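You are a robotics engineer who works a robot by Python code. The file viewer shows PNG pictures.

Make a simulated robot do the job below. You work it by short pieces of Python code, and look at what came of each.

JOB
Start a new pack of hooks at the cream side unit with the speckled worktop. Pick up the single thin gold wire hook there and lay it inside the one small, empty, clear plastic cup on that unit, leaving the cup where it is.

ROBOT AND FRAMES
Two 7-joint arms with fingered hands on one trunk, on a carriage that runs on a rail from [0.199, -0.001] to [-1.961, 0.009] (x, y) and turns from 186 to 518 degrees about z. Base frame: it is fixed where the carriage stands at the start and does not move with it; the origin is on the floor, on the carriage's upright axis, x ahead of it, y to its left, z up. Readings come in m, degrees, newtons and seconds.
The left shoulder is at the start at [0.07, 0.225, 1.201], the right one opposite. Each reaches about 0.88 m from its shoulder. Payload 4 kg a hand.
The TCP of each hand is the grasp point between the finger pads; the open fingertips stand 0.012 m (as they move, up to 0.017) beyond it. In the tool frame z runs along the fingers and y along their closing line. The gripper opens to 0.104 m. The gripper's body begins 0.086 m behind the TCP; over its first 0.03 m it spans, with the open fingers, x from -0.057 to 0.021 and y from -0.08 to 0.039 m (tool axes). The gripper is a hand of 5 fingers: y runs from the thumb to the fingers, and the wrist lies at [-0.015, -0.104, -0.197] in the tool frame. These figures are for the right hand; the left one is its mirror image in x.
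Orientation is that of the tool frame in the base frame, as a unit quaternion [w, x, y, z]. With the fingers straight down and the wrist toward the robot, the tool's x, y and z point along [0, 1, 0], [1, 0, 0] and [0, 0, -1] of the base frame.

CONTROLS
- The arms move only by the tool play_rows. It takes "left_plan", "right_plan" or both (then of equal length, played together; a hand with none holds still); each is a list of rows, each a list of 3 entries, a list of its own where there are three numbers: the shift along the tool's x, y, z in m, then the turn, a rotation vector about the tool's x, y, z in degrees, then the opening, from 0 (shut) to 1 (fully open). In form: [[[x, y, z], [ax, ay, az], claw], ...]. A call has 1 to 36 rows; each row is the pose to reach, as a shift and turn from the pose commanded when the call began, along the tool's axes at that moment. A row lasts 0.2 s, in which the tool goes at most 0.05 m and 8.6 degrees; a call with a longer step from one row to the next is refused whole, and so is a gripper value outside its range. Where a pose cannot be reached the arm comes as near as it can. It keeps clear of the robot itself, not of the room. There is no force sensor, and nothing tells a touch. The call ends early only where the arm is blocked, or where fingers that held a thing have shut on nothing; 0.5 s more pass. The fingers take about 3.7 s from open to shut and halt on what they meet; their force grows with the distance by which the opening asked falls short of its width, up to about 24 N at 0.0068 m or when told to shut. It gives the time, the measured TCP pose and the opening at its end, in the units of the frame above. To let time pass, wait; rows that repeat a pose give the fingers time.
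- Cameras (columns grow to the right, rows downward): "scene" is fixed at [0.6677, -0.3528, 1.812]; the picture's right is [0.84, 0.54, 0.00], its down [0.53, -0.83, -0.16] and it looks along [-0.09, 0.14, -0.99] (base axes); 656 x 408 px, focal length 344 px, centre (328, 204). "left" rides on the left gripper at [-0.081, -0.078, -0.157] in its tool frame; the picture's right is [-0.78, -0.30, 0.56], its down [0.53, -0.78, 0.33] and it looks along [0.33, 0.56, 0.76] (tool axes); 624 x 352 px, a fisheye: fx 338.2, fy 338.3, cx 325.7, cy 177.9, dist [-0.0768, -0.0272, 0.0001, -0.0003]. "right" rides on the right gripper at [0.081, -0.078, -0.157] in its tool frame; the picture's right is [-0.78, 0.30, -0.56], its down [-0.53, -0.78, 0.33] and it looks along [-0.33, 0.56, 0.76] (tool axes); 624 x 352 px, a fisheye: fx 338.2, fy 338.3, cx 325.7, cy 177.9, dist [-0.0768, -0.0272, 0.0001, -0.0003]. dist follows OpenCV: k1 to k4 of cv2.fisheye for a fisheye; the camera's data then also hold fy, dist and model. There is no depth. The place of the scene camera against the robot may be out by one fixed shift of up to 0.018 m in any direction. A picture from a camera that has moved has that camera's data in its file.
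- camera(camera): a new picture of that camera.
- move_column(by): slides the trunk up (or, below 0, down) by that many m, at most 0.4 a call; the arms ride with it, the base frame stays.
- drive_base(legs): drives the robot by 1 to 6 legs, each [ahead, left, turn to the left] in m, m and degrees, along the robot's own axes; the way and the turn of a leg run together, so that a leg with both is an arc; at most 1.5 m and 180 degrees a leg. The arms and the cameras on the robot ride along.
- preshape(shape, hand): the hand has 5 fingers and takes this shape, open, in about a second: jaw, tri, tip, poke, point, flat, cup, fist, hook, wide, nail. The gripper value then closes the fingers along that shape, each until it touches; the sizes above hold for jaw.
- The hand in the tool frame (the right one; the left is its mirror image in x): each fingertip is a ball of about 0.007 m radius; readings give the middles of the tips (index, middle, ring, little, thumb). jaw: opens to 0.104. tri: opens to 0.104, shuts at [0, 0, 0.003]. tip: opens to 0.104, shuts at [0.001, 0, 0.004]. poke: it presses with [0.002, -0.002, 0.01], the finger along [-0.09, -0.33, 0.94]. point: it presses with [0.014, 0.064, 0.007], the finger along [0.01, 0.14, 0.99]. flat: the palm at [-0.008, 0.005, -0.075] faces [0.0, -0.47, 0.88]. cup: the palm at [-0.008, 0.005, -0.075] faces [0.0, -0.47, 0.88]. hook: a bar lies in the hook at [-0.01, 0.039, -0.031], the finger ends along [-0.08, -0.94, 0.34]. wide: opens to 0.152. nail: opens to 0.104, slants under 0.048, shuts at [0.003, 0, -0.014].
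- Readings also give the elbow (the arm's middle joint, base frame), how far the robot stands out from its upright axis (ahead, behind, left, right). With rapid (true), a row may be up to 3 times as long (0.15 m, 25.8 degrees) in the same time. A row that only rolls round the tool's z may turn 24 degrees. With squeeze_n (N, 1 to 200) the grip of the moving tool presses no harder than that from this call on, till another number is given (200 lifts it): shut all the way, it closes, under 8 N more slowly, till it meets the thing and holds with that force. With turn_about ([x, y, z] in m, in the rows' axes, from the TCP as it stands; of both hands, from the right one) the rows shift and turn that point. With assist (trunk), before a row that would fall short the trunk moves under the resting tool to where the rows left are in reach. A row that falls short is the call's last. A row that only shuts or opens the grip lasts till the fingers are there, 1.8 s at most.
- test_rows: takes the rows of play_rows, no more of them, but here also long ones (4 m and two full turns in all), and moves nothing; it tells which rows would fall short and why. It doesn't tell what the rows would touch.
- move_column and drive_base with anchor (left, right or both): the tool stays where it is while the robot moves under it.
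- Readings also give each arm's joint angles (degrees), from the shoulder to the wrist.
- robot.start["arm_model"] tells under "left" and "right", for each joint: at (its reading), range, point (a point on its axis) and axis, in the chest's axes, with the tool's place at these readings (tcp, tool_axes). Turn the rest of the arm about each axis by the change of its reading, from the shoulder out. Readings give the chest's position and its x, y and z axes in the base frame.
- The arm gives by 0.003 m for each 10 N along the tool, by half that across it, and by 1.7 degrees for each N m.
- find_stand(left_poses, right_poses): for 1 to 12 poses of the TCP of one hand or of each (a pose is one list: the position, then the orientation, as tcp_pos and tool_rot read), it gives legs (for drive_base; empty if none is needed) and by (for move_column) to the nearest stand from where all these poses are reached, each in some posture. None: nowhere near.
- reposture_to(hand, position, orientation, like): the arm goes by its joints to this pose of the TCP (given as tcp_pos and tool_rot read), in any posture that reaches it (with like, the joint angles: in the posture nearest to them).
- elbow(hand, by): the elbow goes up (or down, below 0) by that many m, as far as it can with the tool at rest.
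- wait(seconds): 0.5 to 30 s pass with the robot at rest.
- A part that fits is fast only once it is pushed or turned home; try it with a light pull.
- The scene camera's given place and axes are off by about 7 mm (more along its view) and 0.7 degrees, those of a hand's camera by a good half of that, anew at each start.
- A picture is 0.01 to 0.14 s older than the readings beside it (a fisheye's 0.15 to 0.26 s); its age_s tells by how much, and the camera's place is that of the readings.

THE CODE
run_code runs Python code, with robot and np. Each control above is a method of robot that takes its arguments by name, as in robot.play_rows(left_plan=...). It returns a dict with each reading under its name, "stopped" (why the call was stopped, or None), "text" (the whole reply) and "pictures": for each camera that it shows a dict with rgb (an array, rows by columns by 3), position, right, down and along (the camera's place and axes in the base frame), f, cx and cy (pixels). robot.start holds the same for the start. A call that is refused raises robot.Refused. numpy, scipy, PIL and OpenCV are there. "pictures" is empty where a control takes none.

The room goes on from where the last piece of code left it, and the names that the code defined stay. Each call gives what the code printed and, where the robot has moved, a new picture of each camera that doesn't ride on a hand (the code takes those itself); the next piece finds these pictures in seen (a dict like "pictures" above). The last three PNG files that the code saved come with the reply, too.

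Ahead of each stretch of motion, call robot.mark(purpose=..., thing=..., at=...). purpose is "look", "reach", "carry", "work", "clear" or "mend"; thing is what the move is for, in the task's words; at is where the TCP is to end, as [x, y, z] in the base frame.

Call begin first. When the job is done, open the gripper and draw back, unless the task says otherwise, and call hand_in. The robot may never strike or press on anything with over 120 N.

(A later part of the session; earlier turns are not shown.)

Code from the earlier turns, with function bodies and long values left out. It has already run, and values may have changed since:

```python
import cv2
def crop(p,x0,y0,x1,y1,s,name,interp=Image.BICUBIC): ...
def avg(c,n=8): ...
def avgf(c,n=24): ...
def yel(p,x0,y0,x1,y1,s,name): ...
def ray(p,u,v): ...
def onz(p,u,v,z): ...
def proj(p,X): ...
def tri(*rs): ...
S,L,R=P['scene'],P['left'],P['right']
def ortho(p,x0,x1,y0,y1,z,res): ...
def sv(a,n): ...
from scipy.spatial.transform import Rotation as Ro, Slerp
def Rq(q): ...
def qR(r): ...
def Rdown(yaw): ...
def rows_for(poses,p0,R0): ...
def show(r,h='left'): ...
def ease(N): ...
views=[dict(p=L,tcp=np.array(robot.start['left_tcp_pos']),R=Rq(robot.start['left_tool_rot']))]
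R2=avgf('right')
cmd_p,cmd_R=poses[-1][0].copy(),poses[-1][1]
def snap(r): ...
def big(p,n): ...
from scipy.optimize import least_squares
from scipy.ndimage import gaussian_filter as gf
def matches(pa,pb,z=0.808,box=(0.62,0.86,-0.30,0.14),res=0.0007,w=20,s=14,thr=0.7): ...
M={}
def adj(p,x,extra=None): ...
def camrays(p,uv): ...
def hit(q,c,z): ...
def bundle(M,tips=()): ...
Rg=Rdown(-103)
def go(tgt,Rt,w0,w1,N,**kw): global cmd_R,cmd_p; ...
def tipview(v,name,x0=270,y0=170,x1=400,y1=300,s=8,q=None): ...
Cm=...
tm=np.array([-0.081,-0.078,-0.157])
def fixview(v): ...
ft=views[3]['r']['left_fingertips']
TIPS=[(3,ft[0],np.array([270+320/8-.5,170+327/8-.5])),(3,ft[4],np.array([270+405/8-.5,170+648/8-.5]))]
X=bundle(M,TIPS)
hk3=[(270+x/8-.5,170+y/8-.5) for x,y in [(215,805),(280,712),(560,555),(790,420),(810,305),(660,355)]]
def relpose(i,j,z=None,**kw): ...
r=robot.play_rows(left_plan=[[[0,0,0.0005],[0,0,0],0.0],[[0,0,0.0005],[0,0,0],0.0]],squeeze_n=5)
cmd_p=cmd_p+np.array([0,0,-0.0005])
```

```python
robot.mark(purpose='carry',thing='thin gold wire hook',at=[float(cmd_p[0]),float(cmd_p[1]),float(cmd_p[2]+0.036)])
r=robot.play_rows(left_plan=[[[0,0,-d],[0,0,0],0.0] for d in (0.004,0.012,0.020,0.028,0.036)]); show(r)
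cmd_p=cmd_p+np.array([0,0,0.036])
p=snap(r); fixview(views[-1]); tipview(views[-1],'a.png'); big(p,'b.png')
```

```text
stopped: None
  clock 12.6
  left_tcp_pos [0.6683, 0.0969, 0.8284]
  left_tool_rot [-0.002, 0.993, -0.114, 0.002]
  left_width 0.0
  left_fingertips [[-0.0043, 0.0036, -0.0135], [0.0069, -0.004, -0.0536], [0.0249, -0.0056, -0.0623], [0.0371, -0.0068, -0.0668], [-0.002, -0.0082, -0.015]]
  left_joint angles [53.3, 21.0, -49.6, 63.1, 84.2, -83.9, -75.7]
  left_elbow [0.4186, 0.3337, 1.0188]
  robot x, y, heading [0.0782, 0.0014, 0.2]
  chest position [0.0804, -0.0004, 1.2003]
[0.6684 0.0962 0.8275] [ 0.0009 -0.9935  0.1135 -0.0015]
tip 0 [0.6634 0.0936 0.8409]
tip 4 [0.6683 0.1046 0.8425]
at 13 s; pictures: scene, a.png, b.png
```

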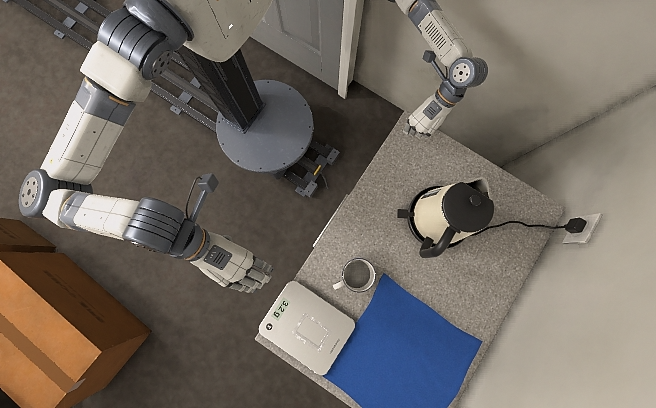

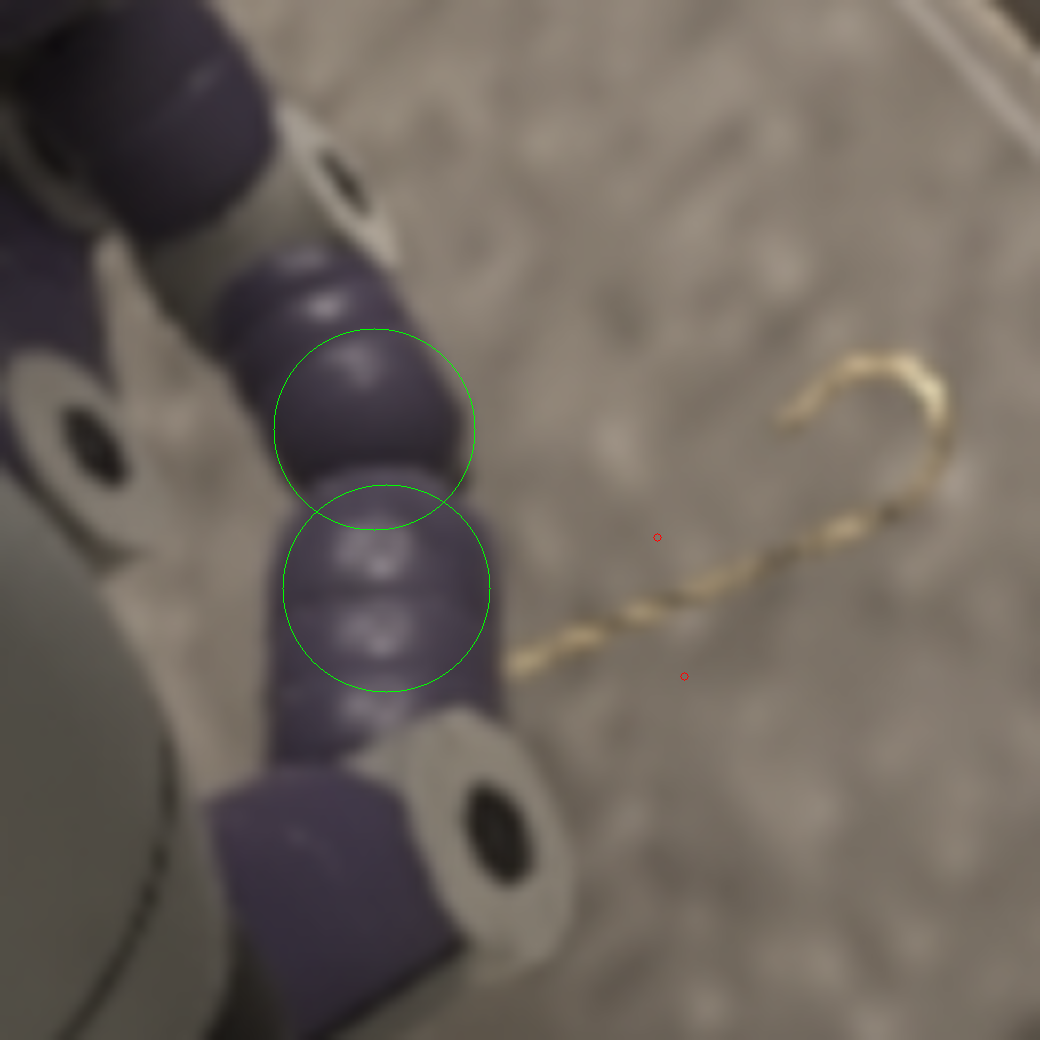

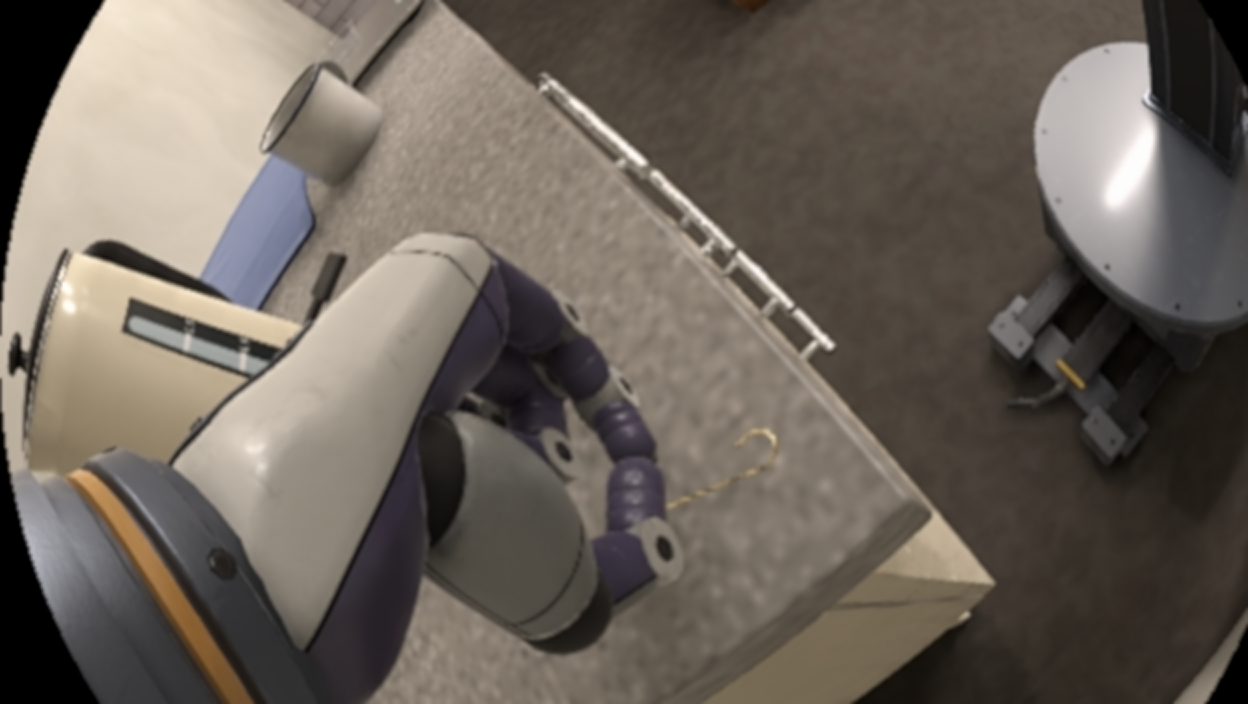

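```python
for j in (4,5,6): relpose(3,j)
def hkpts(i,pts): return [onz(adj(views[i]['p'],X[1:7]),270+x/8-.5,170+y/8-.5,X[0]+0.0005) for x,y in pts]
for i,pts in [(4,[(155,675),(440,515),(690,365)]),(5,[(160,635),(500,490),(690,400)]),(6,[(520,665),(700,590),(880,517),(930,390),(785,420)])]:
    h=hkpts(i,pts);d=h[0]-h[2];print(i,h,np.degrees(np.arctan2(d[1],d[0])))
tiles=[]
for i in (3,4,5,6):
    a=views[i]['p']['f32'][192:262,290:345]
    a=np.clip((a-30)/110,0,1)**0.7*255
    tiles.append(cv2.resize(a,None,fx=9,fy=9,interpolation=cv2.INTER_CUBIC))
sv(np.vstack([np.hstack(tiles[:2]),np.hstack(tiles[2:])]),'a.png')
a=views[2]['p']['f32'][170:335,275:365];sv(cv2.resize(np.clip((a-30)/130,0,1)**0.8*255,None,fx=7,fy=7,interpolation=cv2.INTER_CUBIC),'b.png')
a=R2['f32'][280:350,260:340];b=R2['f32'][115:185,320:400]
sv(cv2.resize(np.clip((np.hstack([a,b])-20)/170,0,1)**0.7*255,None,fx=9,fy=9,interpolation=cv2.INTER_CUBIC),'c.png')
```

```text
59 corr [-0.001  -0.0006  0.0015  0.001  -0.001   0.0026] tcp by picture [0.6705 0.0952 0.7959] moved [ 0.0013  0.0007 -0.014 ]
159 corr [-0.0015 -0.0002  0.0015  0.0011 -0.0004  0.0007] tcp by picture [0.6703 0.0955 0.7937] moved [ 0.0012  0.0011 -0.0162]
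150 corr [-0.0013 -0.0017 -0.0002  0.0005  0.0003  0.0011] tcp by picture [0.6692 0.0962 0.8288] moved [0.     0.0018 0.0189]
4 [array([0.6916, 0.0924, 0.8018]), array([0.6655, 0.0993, 0.8018]), array([0.6448, 0.1045, 0.8018])] -14.54839753771469
5 [array([0.6891, 0.0903, 0.8018]), array([0.6605, 0.1014, 0.8018]), array([0.646 , 0.1066, 0.8018])] -20.706715480445265
6 [array([0.6793, 0.0939, 0.8018]), array([0.6629, 0.1   , 0.8018]), array([0.6477, 0.1061, 0.8018]), array([0.6384, 0.101 , 0.8018]), array([0.649 , 0.094 , 0.8018])] -21.092241034395176
at 13 s; pictures: a.png, b.png, c.png
```

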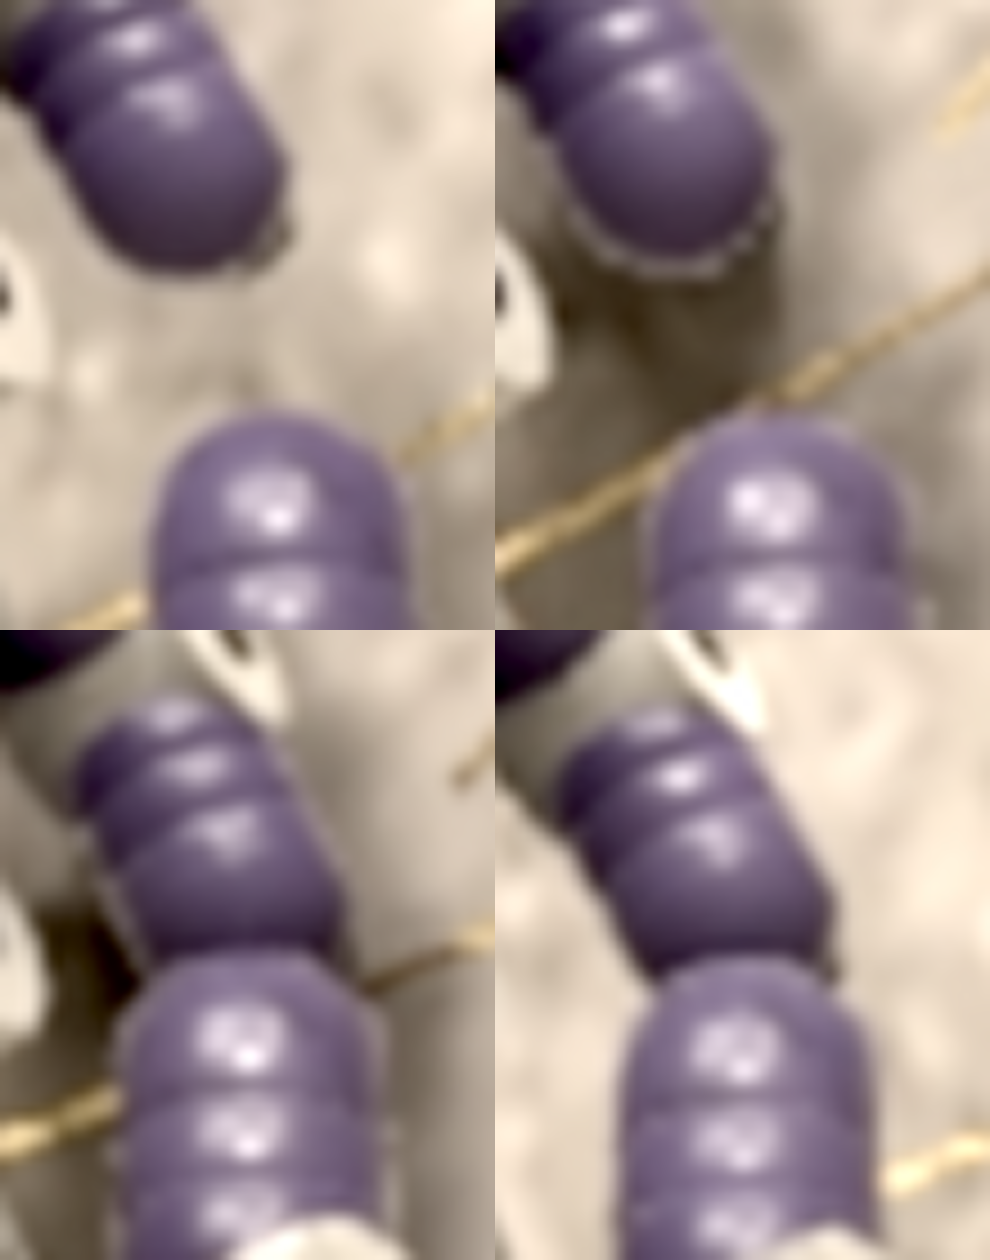

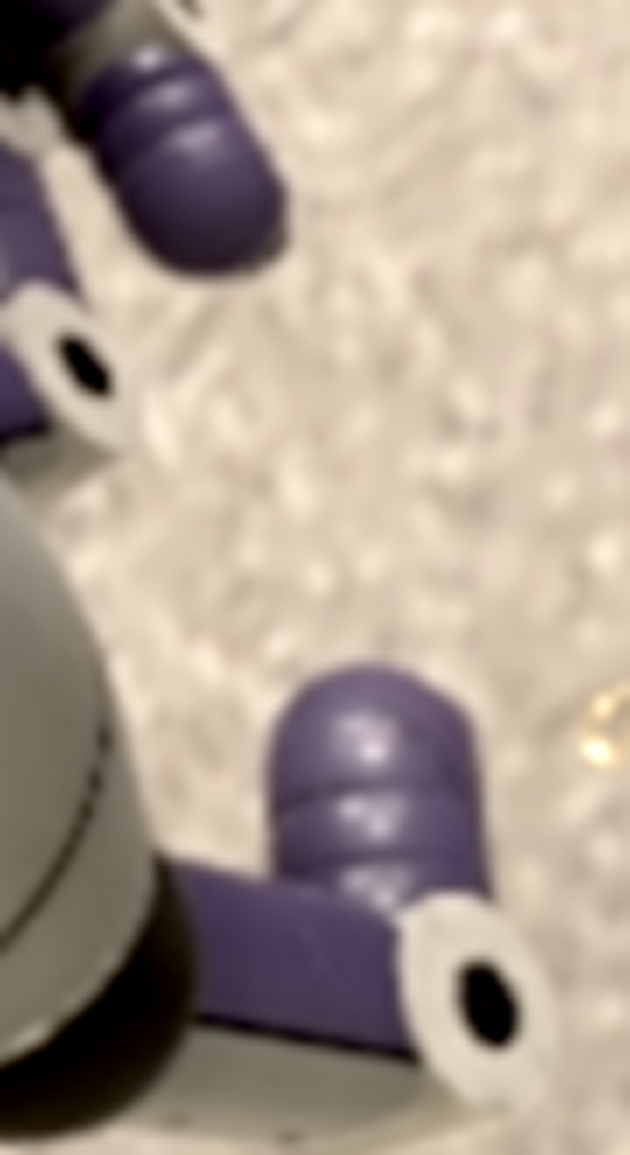

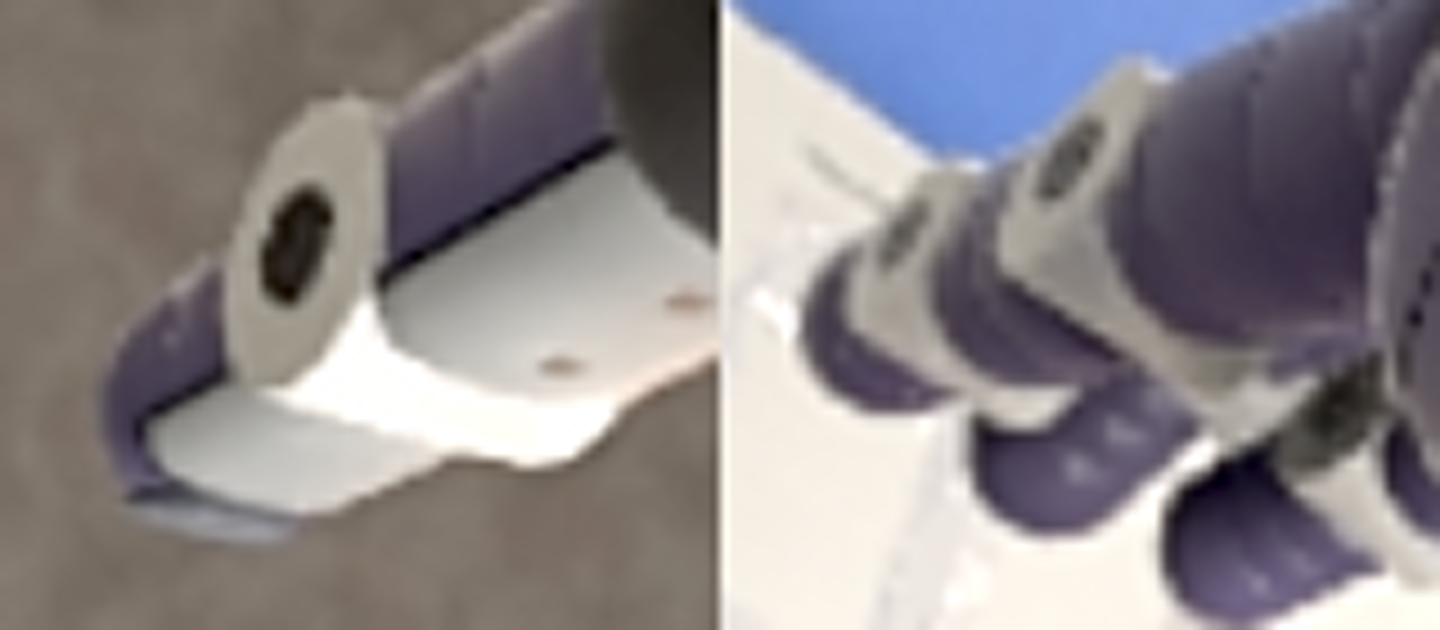

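```python
print([v['p']['age_s'] for v in views])
pn=avgf('left'); print(pn['position'],views[6]['p']['position'])
def shift(pa,pb,box=(350,250,420,300)):
    x0,y0,x1,y1=box
    a=pa[y0:y1,x0:x1].mean(2).astype(np.float32);b=pb[y0:y1,x0:x1].mean(2).astype(np.float32)
    a=gf(a,1)-gf(a,6);b=gf(b,1)-gf(b,6)
    c,w=cv2.findTransformECC(a,b,np.eye(2,3,dtype=np.float32),cv2.MOTION_TRANSLATION);return w[:,2],round(c,3)
print(shift(views[6]['p']['f32'],pn['f32']),shift(views[4]['p']['f32'],views[5]['p']['f32']))
q=adj(views[5]['p'],X[1:7]);W=np.array([0.666,0.098,0.803]);u0=proj(q,W)
print('px per mm tool x,y,z',[proj(q,W+Rg.apply(e)*0.001)-u0 for e in np.eye(3)])
o=ortho(adj(pn,X[1:7]),0.625,0.705,0.06,0.14,X[0]+0.0005,0.00008)
o2=ortho(adj(views[3]['p'],X[1:7]),0.625,0.705,0.06,0.14,X[0]+0.0005,0.00008)
sv(o,'a.png');sv(o2,'b.png')
sv(np.hstack([views[4]['p']['f32'],128+3*(views[5]['p']['f32']-views[4]['p']['f32'])]),'c.png')
```

```text
[0.183, 0.165, 0.175, 0.195, 0.177, 0.196, 0.182]
[0.6066 0.1902 0.9844] [0.6066 0.1902 0.9844]
(array([0.0016, 0.0082], dtype=float32), 1.0) (array([-2.1961, -0.5811], dtype=float32), 0.973)
px per mm tool x,y,z [array([-1.3856,  0.859 ]), array([-0.5416, -1.5268]), array([1.0174, 0.3605])]
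at 13 s; pictures: a.png, b.png, c.png
```

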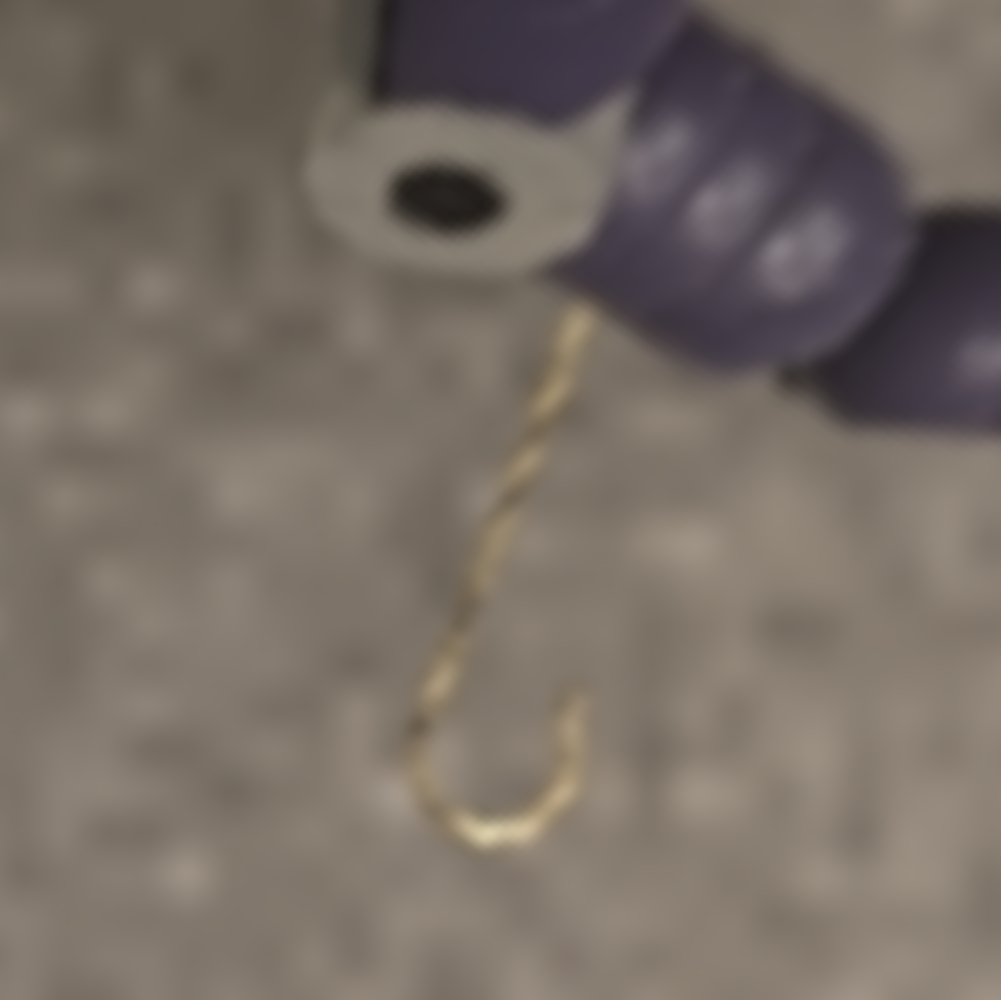

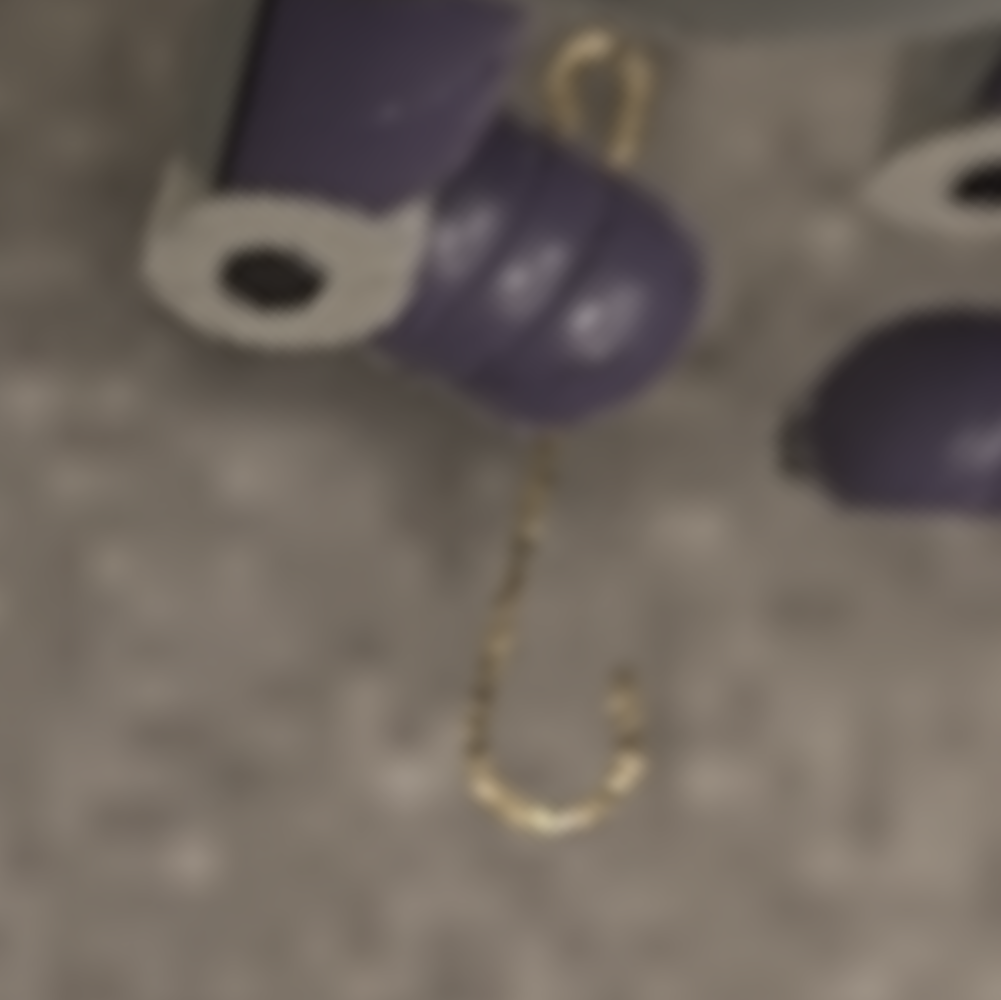

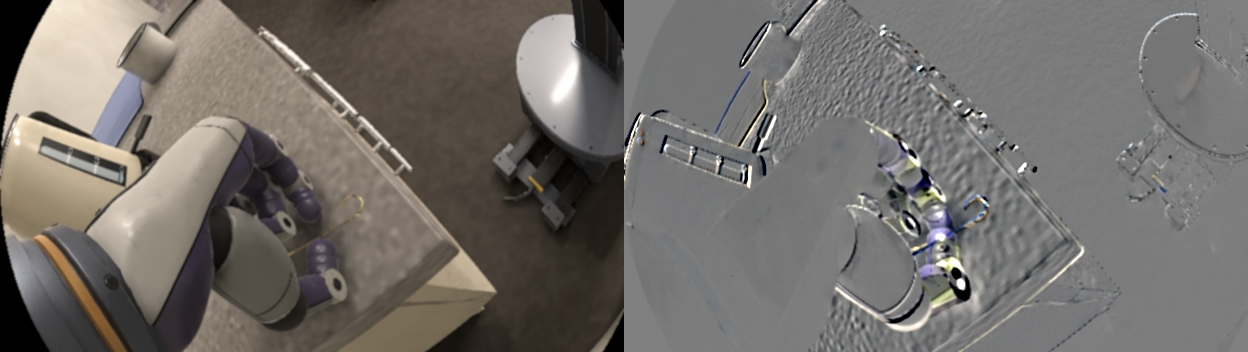

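```python
def play(poses,**kw):
    global cmd_p,cmd_R
    r=robot.play_rows(left_plan=rows_for(poses,cmd_p,cmd_R),**kw)
    cmd_p,cmd_R=np.array(poses[-1][0],float),poses[-1][1]
    return r
Rg2=Rdown(-101)
t2=np.array([0.6456,0.0999,0])-Rg2.apply([-0.003,-0.001,0]); t2[2]=0.7905
robot.mark(purpose='mend',thing='thin gold wire hook',at=[float(v) for v in t2])
poses=[]
for s,z,w in [(0.15,0.827,0.055),(0.4,0.823,0.11),(0.68,0.818,0.165),(0.9,0.812,0.22),(1,0.805,0.23),(1,0.799,0.23),(1,0.794,0.23),(1,0.7912,0.23),(1,0.7905,0.23)]:
    q=cmd_p+(t2-cmd_p)*s; q[2]=z; poses.append((q,Rdown(-103+2*s),w))
r=play(poses); show(r)
p=snap(r); fixview(views[-1]); tipview(views[-1],'a.png'); relpose(3,len(views)-1)
```

```text
stopped: None
  clock 14.6
  left_tcp_pos [0.6486, 0.0985, 0.7937]
  left_tool_rot [-0.002, 0.995, -0.097, 0.003]
  left_width 0.0232
  left_fingertips [[-0.0018, 0.0191, -0.015], [0.0078, -0.0038, -0.0468], [0.0248, -0.007, -0.0562], [0.036, -0.0078, -0.062], [-0.0019, -0.0197, -0.0148]]
  left_joint angles [48.1, 22.8, -49.6, 66.9, 82.6, -79.8, -74.5]
  left_elbow [0.3964, 0.3408, 0.9961]
  robot x, y, heading [0.0782, 0.0014, 0.2]
  chest position [0.08, -0.0005, 1.2004]
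[0.6485 0.0983 0.7945] [ 0.0009 -0.9953  0.0969 -0.0034]
tip 0 [0.643  0.0799 0.8094]
tip 4 [0.6504 0.118  0.8093]
122 corr [-0.0012  0.0025 -0.0006  0.0015 -0.0004 -0.0005] tcp by picture [0.6497 0.0977 0.7939] moved [-0.0195  0.0033 -0.016 ]
at 15 s; pictures: scene, a.png
```

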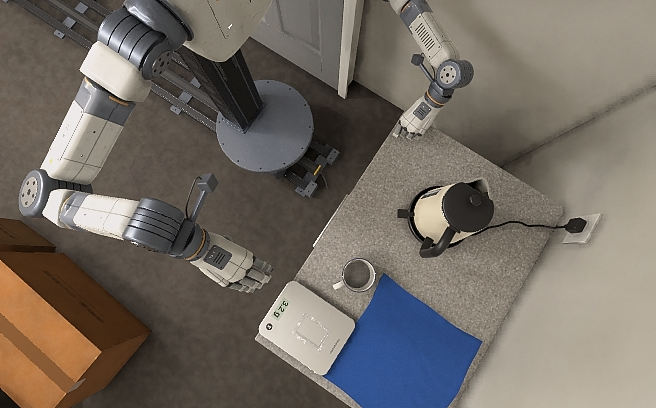

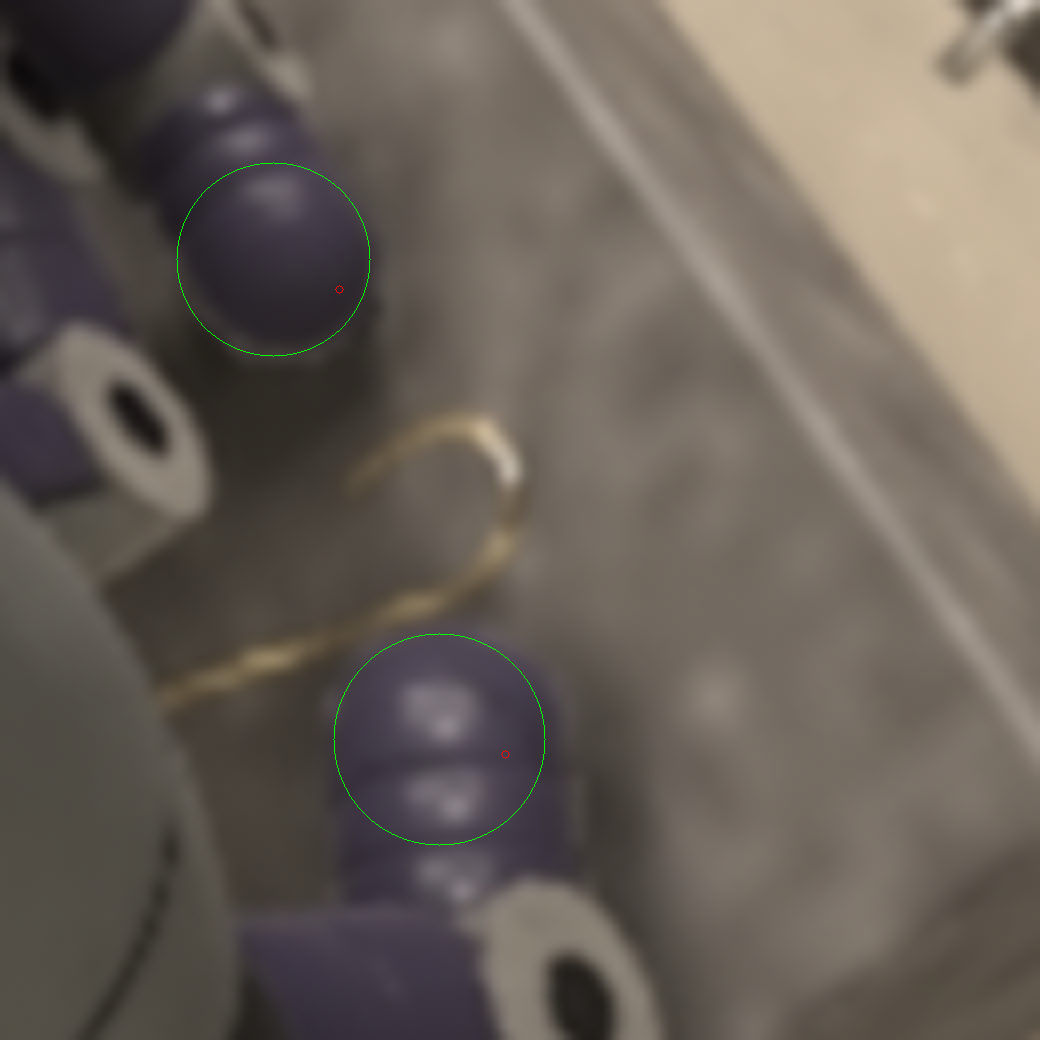

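```python
r=robot.play_rows(left_plan=[[[0,0,0],[0,0,0],0.0]],squeeze_n=5); show(r)
p=snap(r); fixview(views[-1]); tipview(views[-1],'a.png'); relpose(3,len(views)-1)
```

```text
stopped: None
  clock 16.4
  left_tcp_pos [0.6491, 0.0977, 0.7932]
  left_tool_rot [-0.001, 0.995, -0.097, 0.003]
  left_width 0.0053
  left_fingertips [[-0.0034, 0.0079, -0.0138], [0.0088, -0.0042, -0.0518], [0.0247, -0.0067, -0.061], [0.0361, -0.0082, -0.0656], [-0.0031, -0.013, -0.0156]]
  left_joint angles [48.1, 22.8, -49.5, 66.8, 82.6, -79.7, -74.6]
  left_elbow [0.3964, 0.3408, 0.9961]
  robot x, y, heading [0.0782, 0.0014, 0.2]
  chest position [0.0794, -0.0004, 1.1994]
[0.6488 0.0976 0.7945] [-0.0002 -0.9953  0.0967 -0.0035]
tip 0 [0.6438 0.0905 0.8082]
tip 4 [0.6481 0.111  0.81  ]
125 corr [-0.0013  0.0019 -0.0004  0.0011 -0.0001 -0.0006] tcp by picture [0.6496 0.0973 0.7938] moved [-0.0196  0.0029 -0.0161]
at 16 s; pictures: scene, a.png
```

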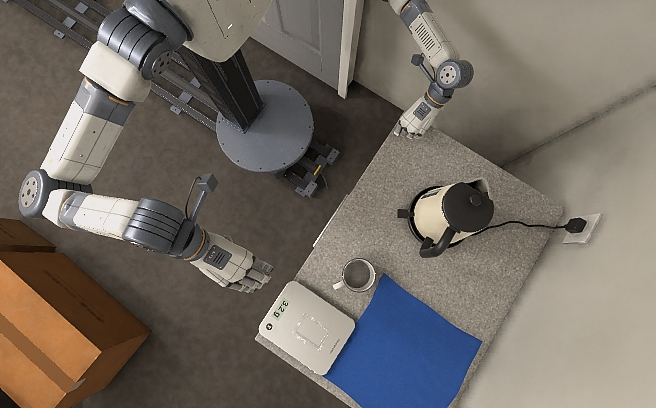

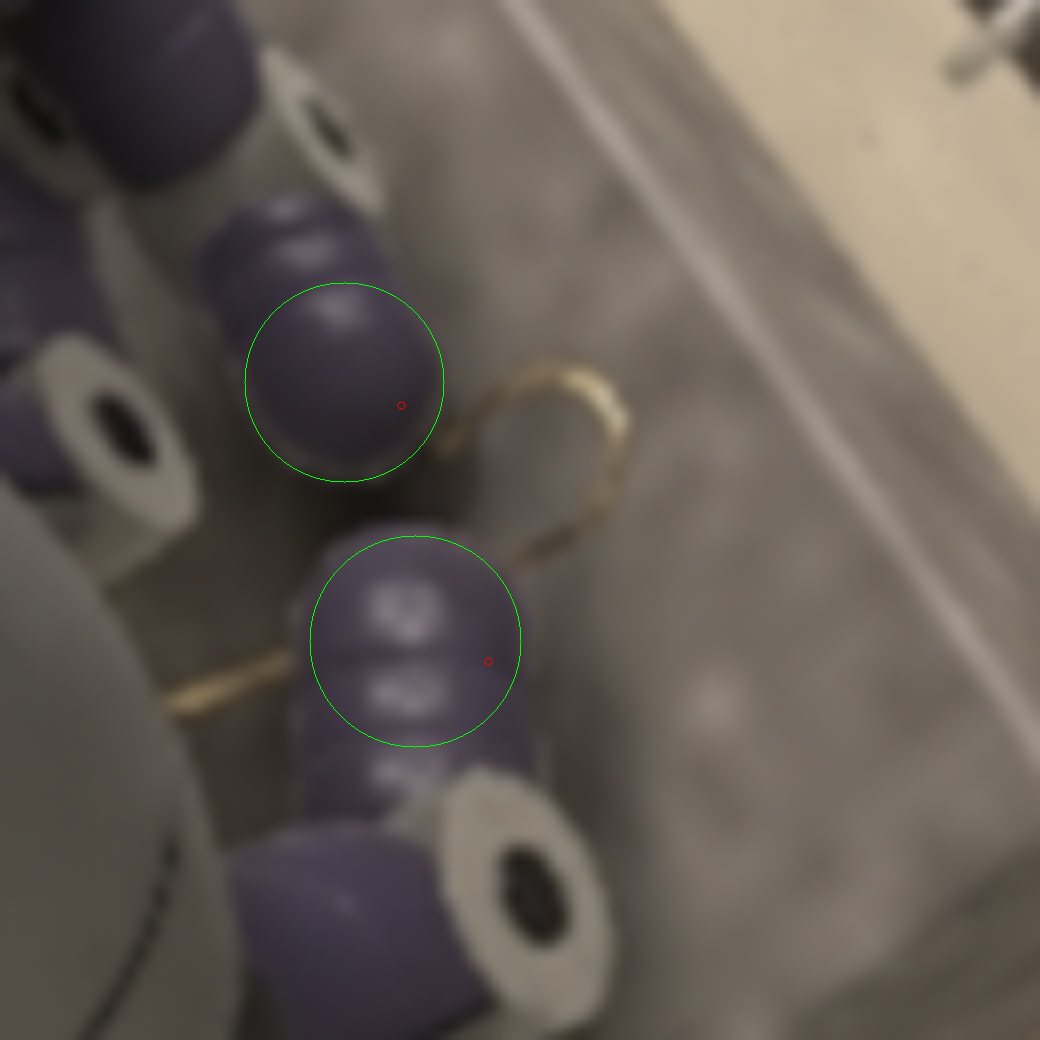

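```python
r=robot.play_rows(left_plan=[[[0,0,0],[0,0,0],0.0]]*2); show(r)
p=snap(r); fixview(views[-1]); tipview(views[-1],'a.png'); relpose(3,len(views)-1)
```

```text
stopped: None
  clock 17.0
  left_tcp_pos [0.6491, 0.0977, 0.7932]
  left_tool_rot [-0.001, 0.995, -0.097, 0.003]
  left_width 0.0053
  left_fingertips [[-0.0034, 0.0079, -0.0138], [0.0074, -0.0026, -0.0563], [0.0248, -0.0061, -0.062], [0.0366, -0.0077, -0.0692], [-0.0031, -0.013, -0.0156]]
  left_joint angles [48.1, 22.8, -49.5, 66.8, 82.6, -79.8, -74.6]
  left_elbow [0.3964, 0.3408, 0.9961]
  robot x, y, heading [0.0782, 0.0014, 0.2]
  chest position [0.0794, -0.0003, 1.1994]
[0.6488 0.0975 0.7931] [-0.001  -0.9954  0.0962 -0.0027]
tip 0 [0.6439 0.0905 0.8069]
tip 4 [0.6481 0.1109 0.8086]
125 corr [ 0.      0.0002 -0.0011  0.001  -0.0001  0.001 ] tcp by picture [0.6496 0.0974 0.794 ] moved [-0.0195  0.0029 -0.0159]
at 17 s; pictures: scene, a.png
```

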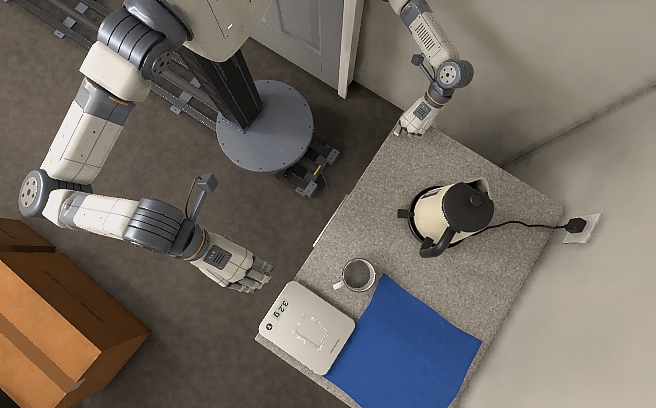

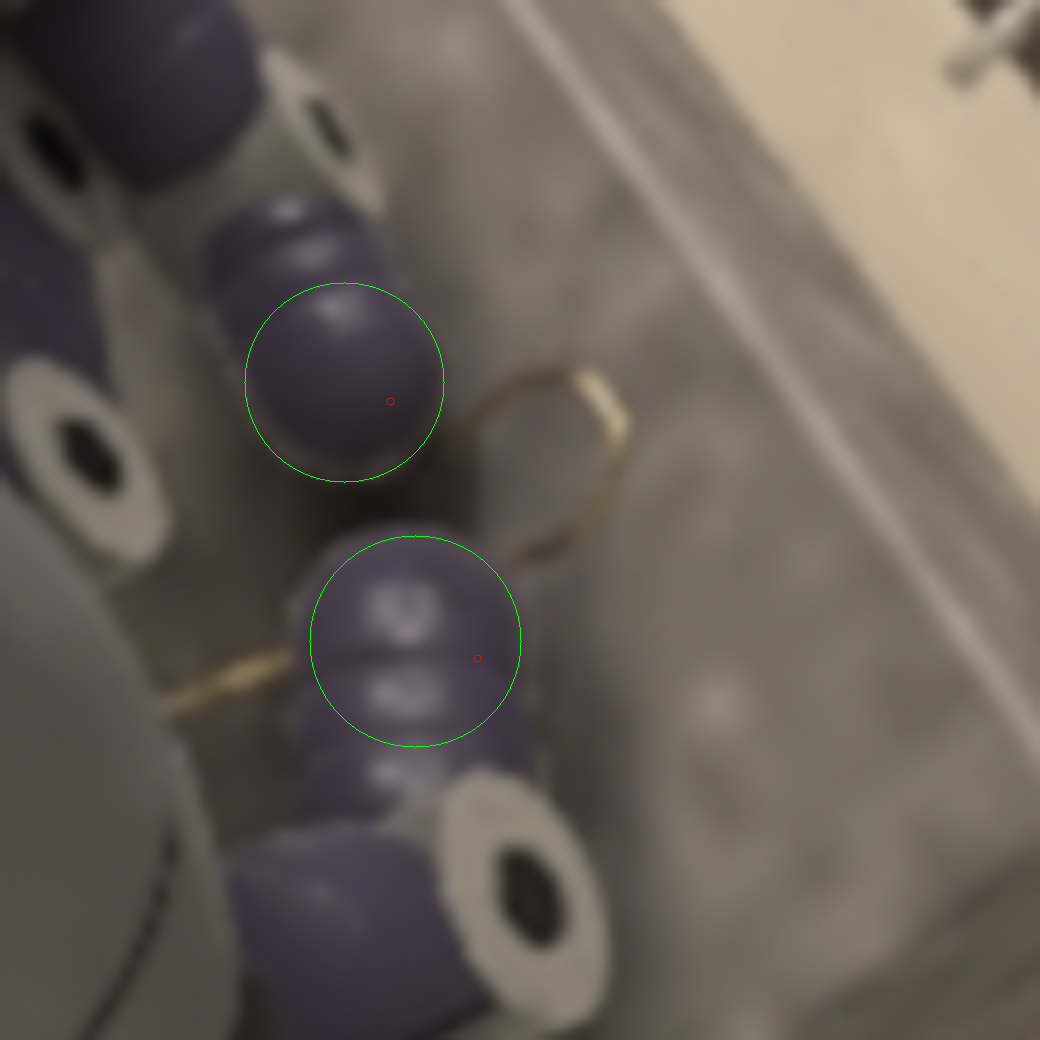

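```python
robot.mark(purpose='carry',thing='thin gold wire hook',at=[float(cmd_p[0]),float(cmd_p[1]),float(cmd_p[2]+0.02)])
r=play([(cmd_p+np.array([0,0,d]),cmd_R,0.0) for d in (0.002,0.006,0.012,0.020)]); show(r)
p=snap(r); fixview(views[-1]); tipview(views[-1],'a.png'); big(p,'b.png')
```

```text
stopped: stopped in row 4 (left hand): the held thing left the tool; the commanded pose is now the measured one
  clock 18.5
  left_tcp_pos [0.649, 0.0983, 0.8107]
  left_tool_rot [-0.003, 0.995, -0.097, 0.003]
  left_width 0.0
  left_fingertips [[-0.0042, 0.0054, -0.0134], [0.0099, -0.0036, -0.0468], [0.0256, -0.0069, -0.0546], [0.0366, -0.0088, -0.062], [-0.0017, -0.0072, -0.0152]]
  left_joint angles [49.0, 23.6, -49.1, 69.3, 82.8, -81.3, -72.3]
  left_elbow [0.3956, 0.3472, 1.0011]
  robot x, y, heading [0.0782, 0.0014, 0.2]
  chest position [0.0799, 0.0, 1.1994]
[0.6495 0.0992 0.8107] [ 0.0015 -0.9954  0.0962 -0.0032]
tip 0 [0.6443 0.0947 0.8241]
tip 4 [0.6491 0.1066 0.8259]
at 18 s; pictures: scene, a.png, b.png
```

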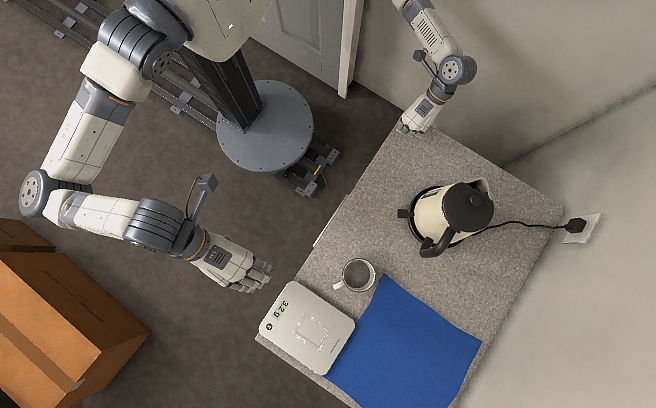

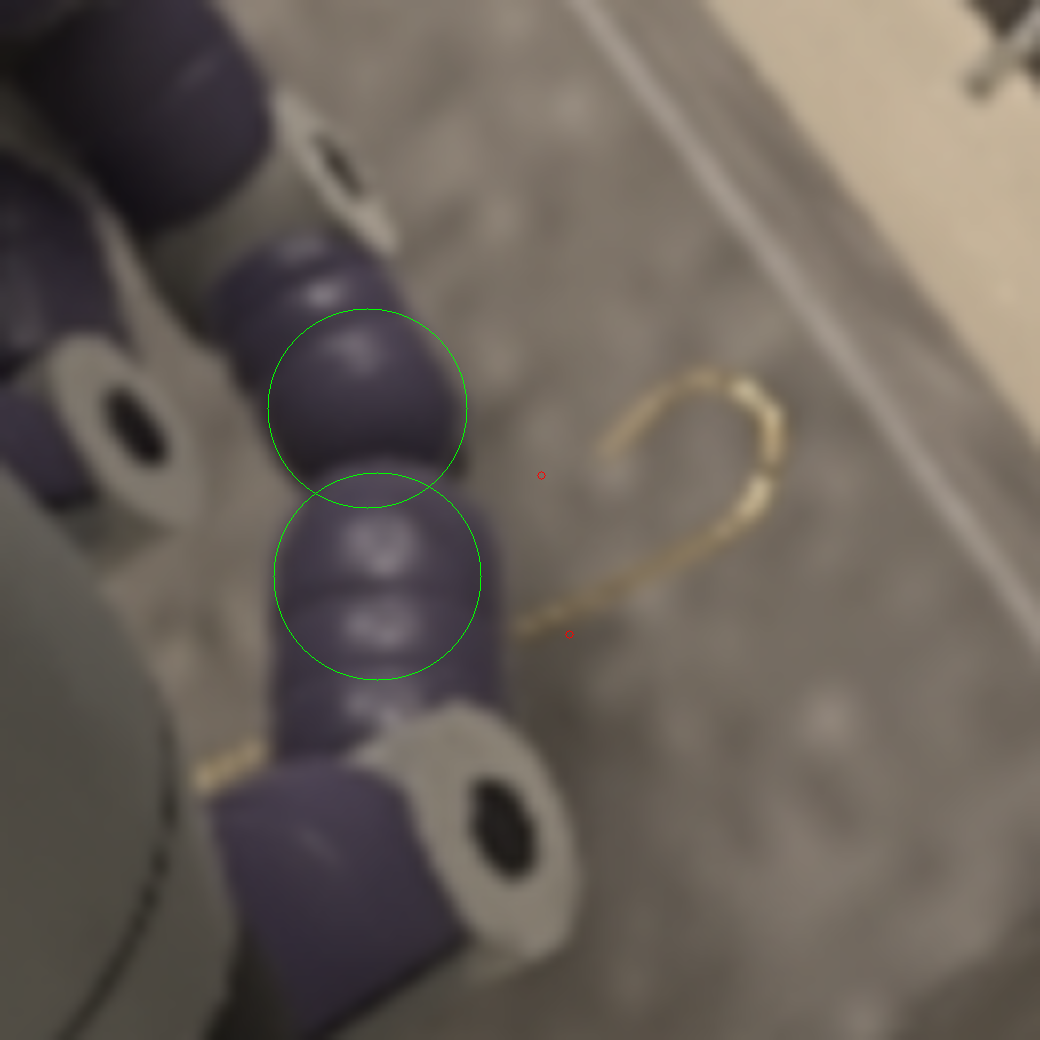

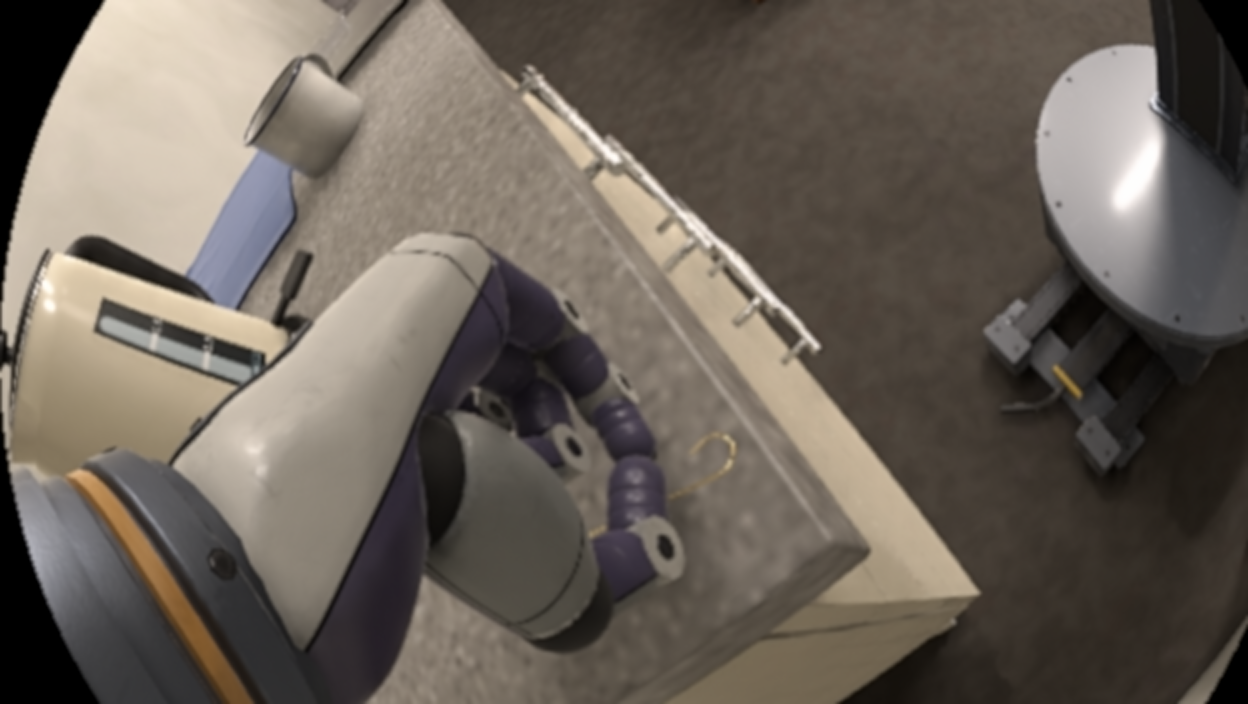

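```python
def regview(j,i=3,box=(0.615,0.8,-0.2,0.145)):
    z=X[0]
    m=matches(views[i]['p'],views[j]['p'],z=z,res=0.0005,box=box)
    qa=adj(views[i]['p'],X[1:7]);A=hit(qa,camrays(L,[k[0] for k in m]),z);cb=camrays(L,[k[1] for k in m])
    s=least_squares(lambda e:np.r_[((hit(adj(views[j]['p'],X[1:7],e),cb,z)-A)[:,:2]/0.0003).ravel(),e/0.004],np.zeros(6),loss='cauchy',x_scale=0.001)
    e=s.x;v=views[j];pc=v['p']['position'];v['t3']=pc+e[3:]+Ro.from_rotvec(e[:3]).apply(v['tcp']-pc)
    v['q']=adj(v['p'],X[1:7],e);v['R3']=Ro.from_rotvec(e[:3])*v['R']
    print(len(m),'tcp by picture',v['t3'],'cmd',cmd_p,'tips',[v['t3']+v['R3'].apply(v['r']['left_fingertips'][t]) for t in (0,4)])
    return v['q']
def gridortho(q,x0,x1,y0,y1,z,res,name,step=0.01):
    o=np.clip(ortho(q,x0,x1,y0,y1,z,res),0,255).astype(np.uint8).copy()
    for x in np.arange(np.ceil(x0/step)*step,x1,step):
        i=int(round((x1-x)/res));cv2.putText(o,'%.2f'%x,(2,i+4),0,0.45,(0,255,255),1)
        for y in np.arange(np.ceil(y0/step)*step,y1,step):
            j=int(round((y1-y)/res));cv2.circle(o,(j,i),1,(0,255,255),-1)
    for y in np.arange(np.ceil(y0/step)*step,y1,step): cv2.putText(o,'%.2f'%y,(int((y1-y)/res)-16,14),0,0.45,(0,255,255),1)
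    sv(o,name)
cmd_p=np.array([0.6486,0.0983,0.8106])
q=regview(len(views)-1)
gridortho(q,0.595,0.705,0.05,0.16,X[0]+0.0005,0.0001,'a.png')
```

```text
135 tcp by picture [0.6495 0.0987 0.812 ] cmd [0.6486 0.0983 0.8106] tips [array([0.6442, 0.0942, 0.8254]), array([0.6491, 0.1061, 0.8272])]
at 18 s; pictures: a.png
```

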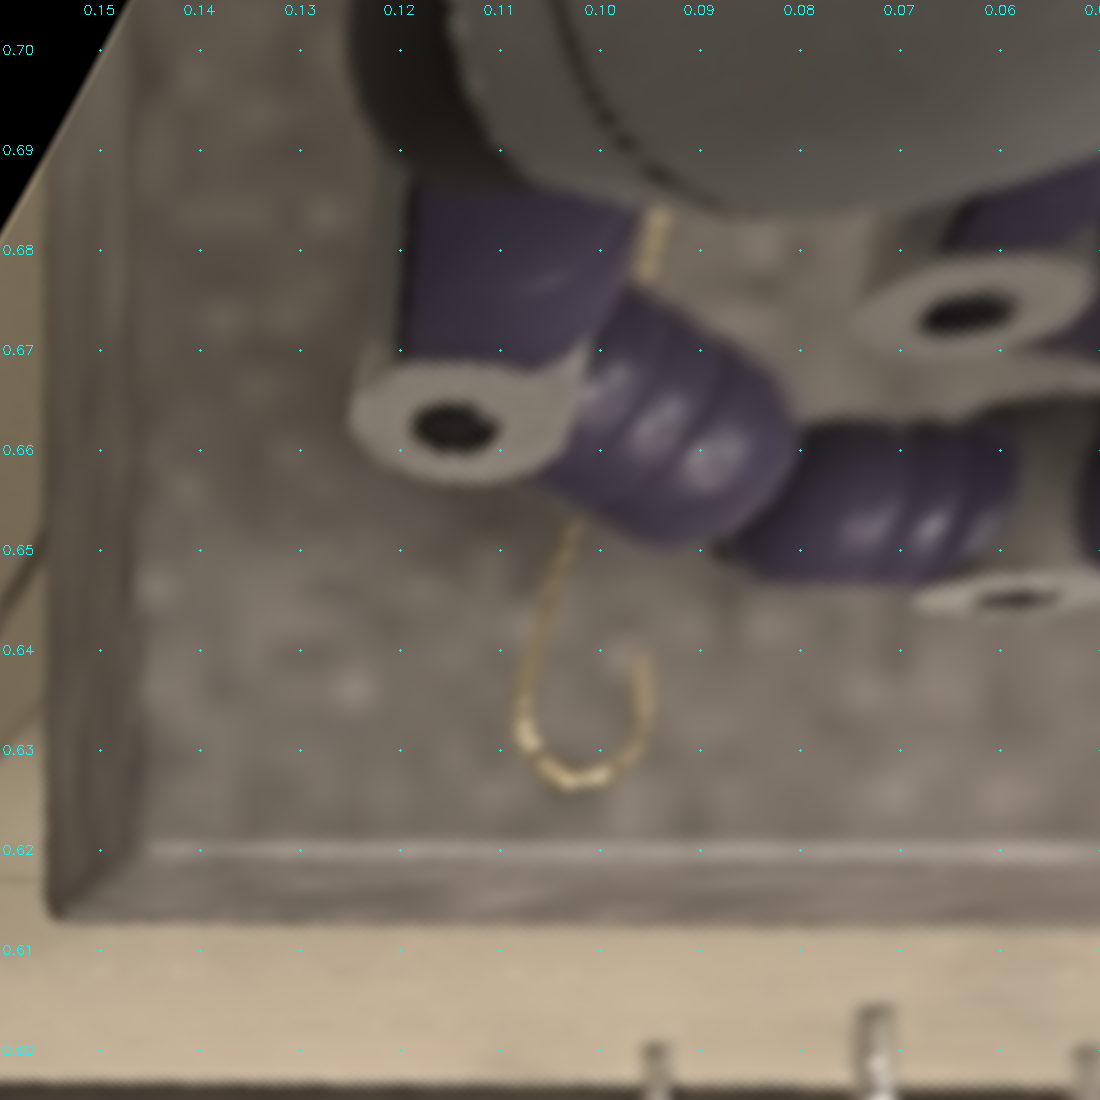

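```python
robot.mark(purpose='mend',thing='thin gold wire hook',at=[0.6884,0.115,0.812])
r=go([0.675,0.109,0.838],Rg2,0.0,0.2,4); show(r)
r=robot.preshape(shape='tip',hand='left'); show(r)
p=snap(r); fixview(views[-1]); q=regview(len(views)-1)
gridortho(q,0.595,0.705,0.05,0.16,X[0]+0.0005,0.0001,'a.png')
```

```text
stopped: None
  clock 19.7
  left_tcp_pos [0.6741, 0.1095, 0.8392]
  left_tool_rot [-0.003, 0.995, -0.097, 0.002]
  left_width 0.0206
  left_fingertips [[-0.0024, 0.017, -0.0139], [0.0089, -0.0039, -0.0477], [0.0253, -0.0073, -0.056], [0.0359, -0.008, -0.0611], [-0.0016, -0.0181, -0.0151]]
  left_joint angles [53.6, 22.2, -48.1, 63.6, 84.1, -84.7, -74.4]
  left_elbow [0.4149, 0.3422, 1.0203]
  robot x, y, heading [0.0782, 0.0014, 0.2]
  chest position [0.0813, -0.0004, 1.2004]
stopped: None
  clock 20.6
  left_tcp_pos [0.6741, 0.1093, 0.8394]
  left_tool_rot [-0.003, 0.995, -0.097, 0.003]
  left_width 0.0975
  left_fingertips [[-0.001, 0.057, 0.0027], [0.0089, -0.0039, -0.0477], [0.0253, -0.0073, -0.056], [0.0359, -0.008, -0.0611], [-0.0019, -0.058, 0.0021]]
  left_joint angles [53.6, 22.2, -48.1, 63.7, 84.1, -84.6, -74.4]
  left_elbow [0.4149, 0.3422, 1.0203]
  robot x, y, heading [0.0782, 0.0014, 0.2]
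  chest position [0.0811, -0.0003, 1.2004]
[0.6742 0.1094 0.84  ] [ 0.0011 -0.9953  0.0963 -0.0015]
149 tcp by picture [0.6749 0.1093 0.8398] cmd [0.675 0.109 0.838] tips [array([0.6631, 0.0536, 0.837 ]), array([0.6842, 0.1666, 0.8378])]
at 21 s; pictures: scene, a.png
```

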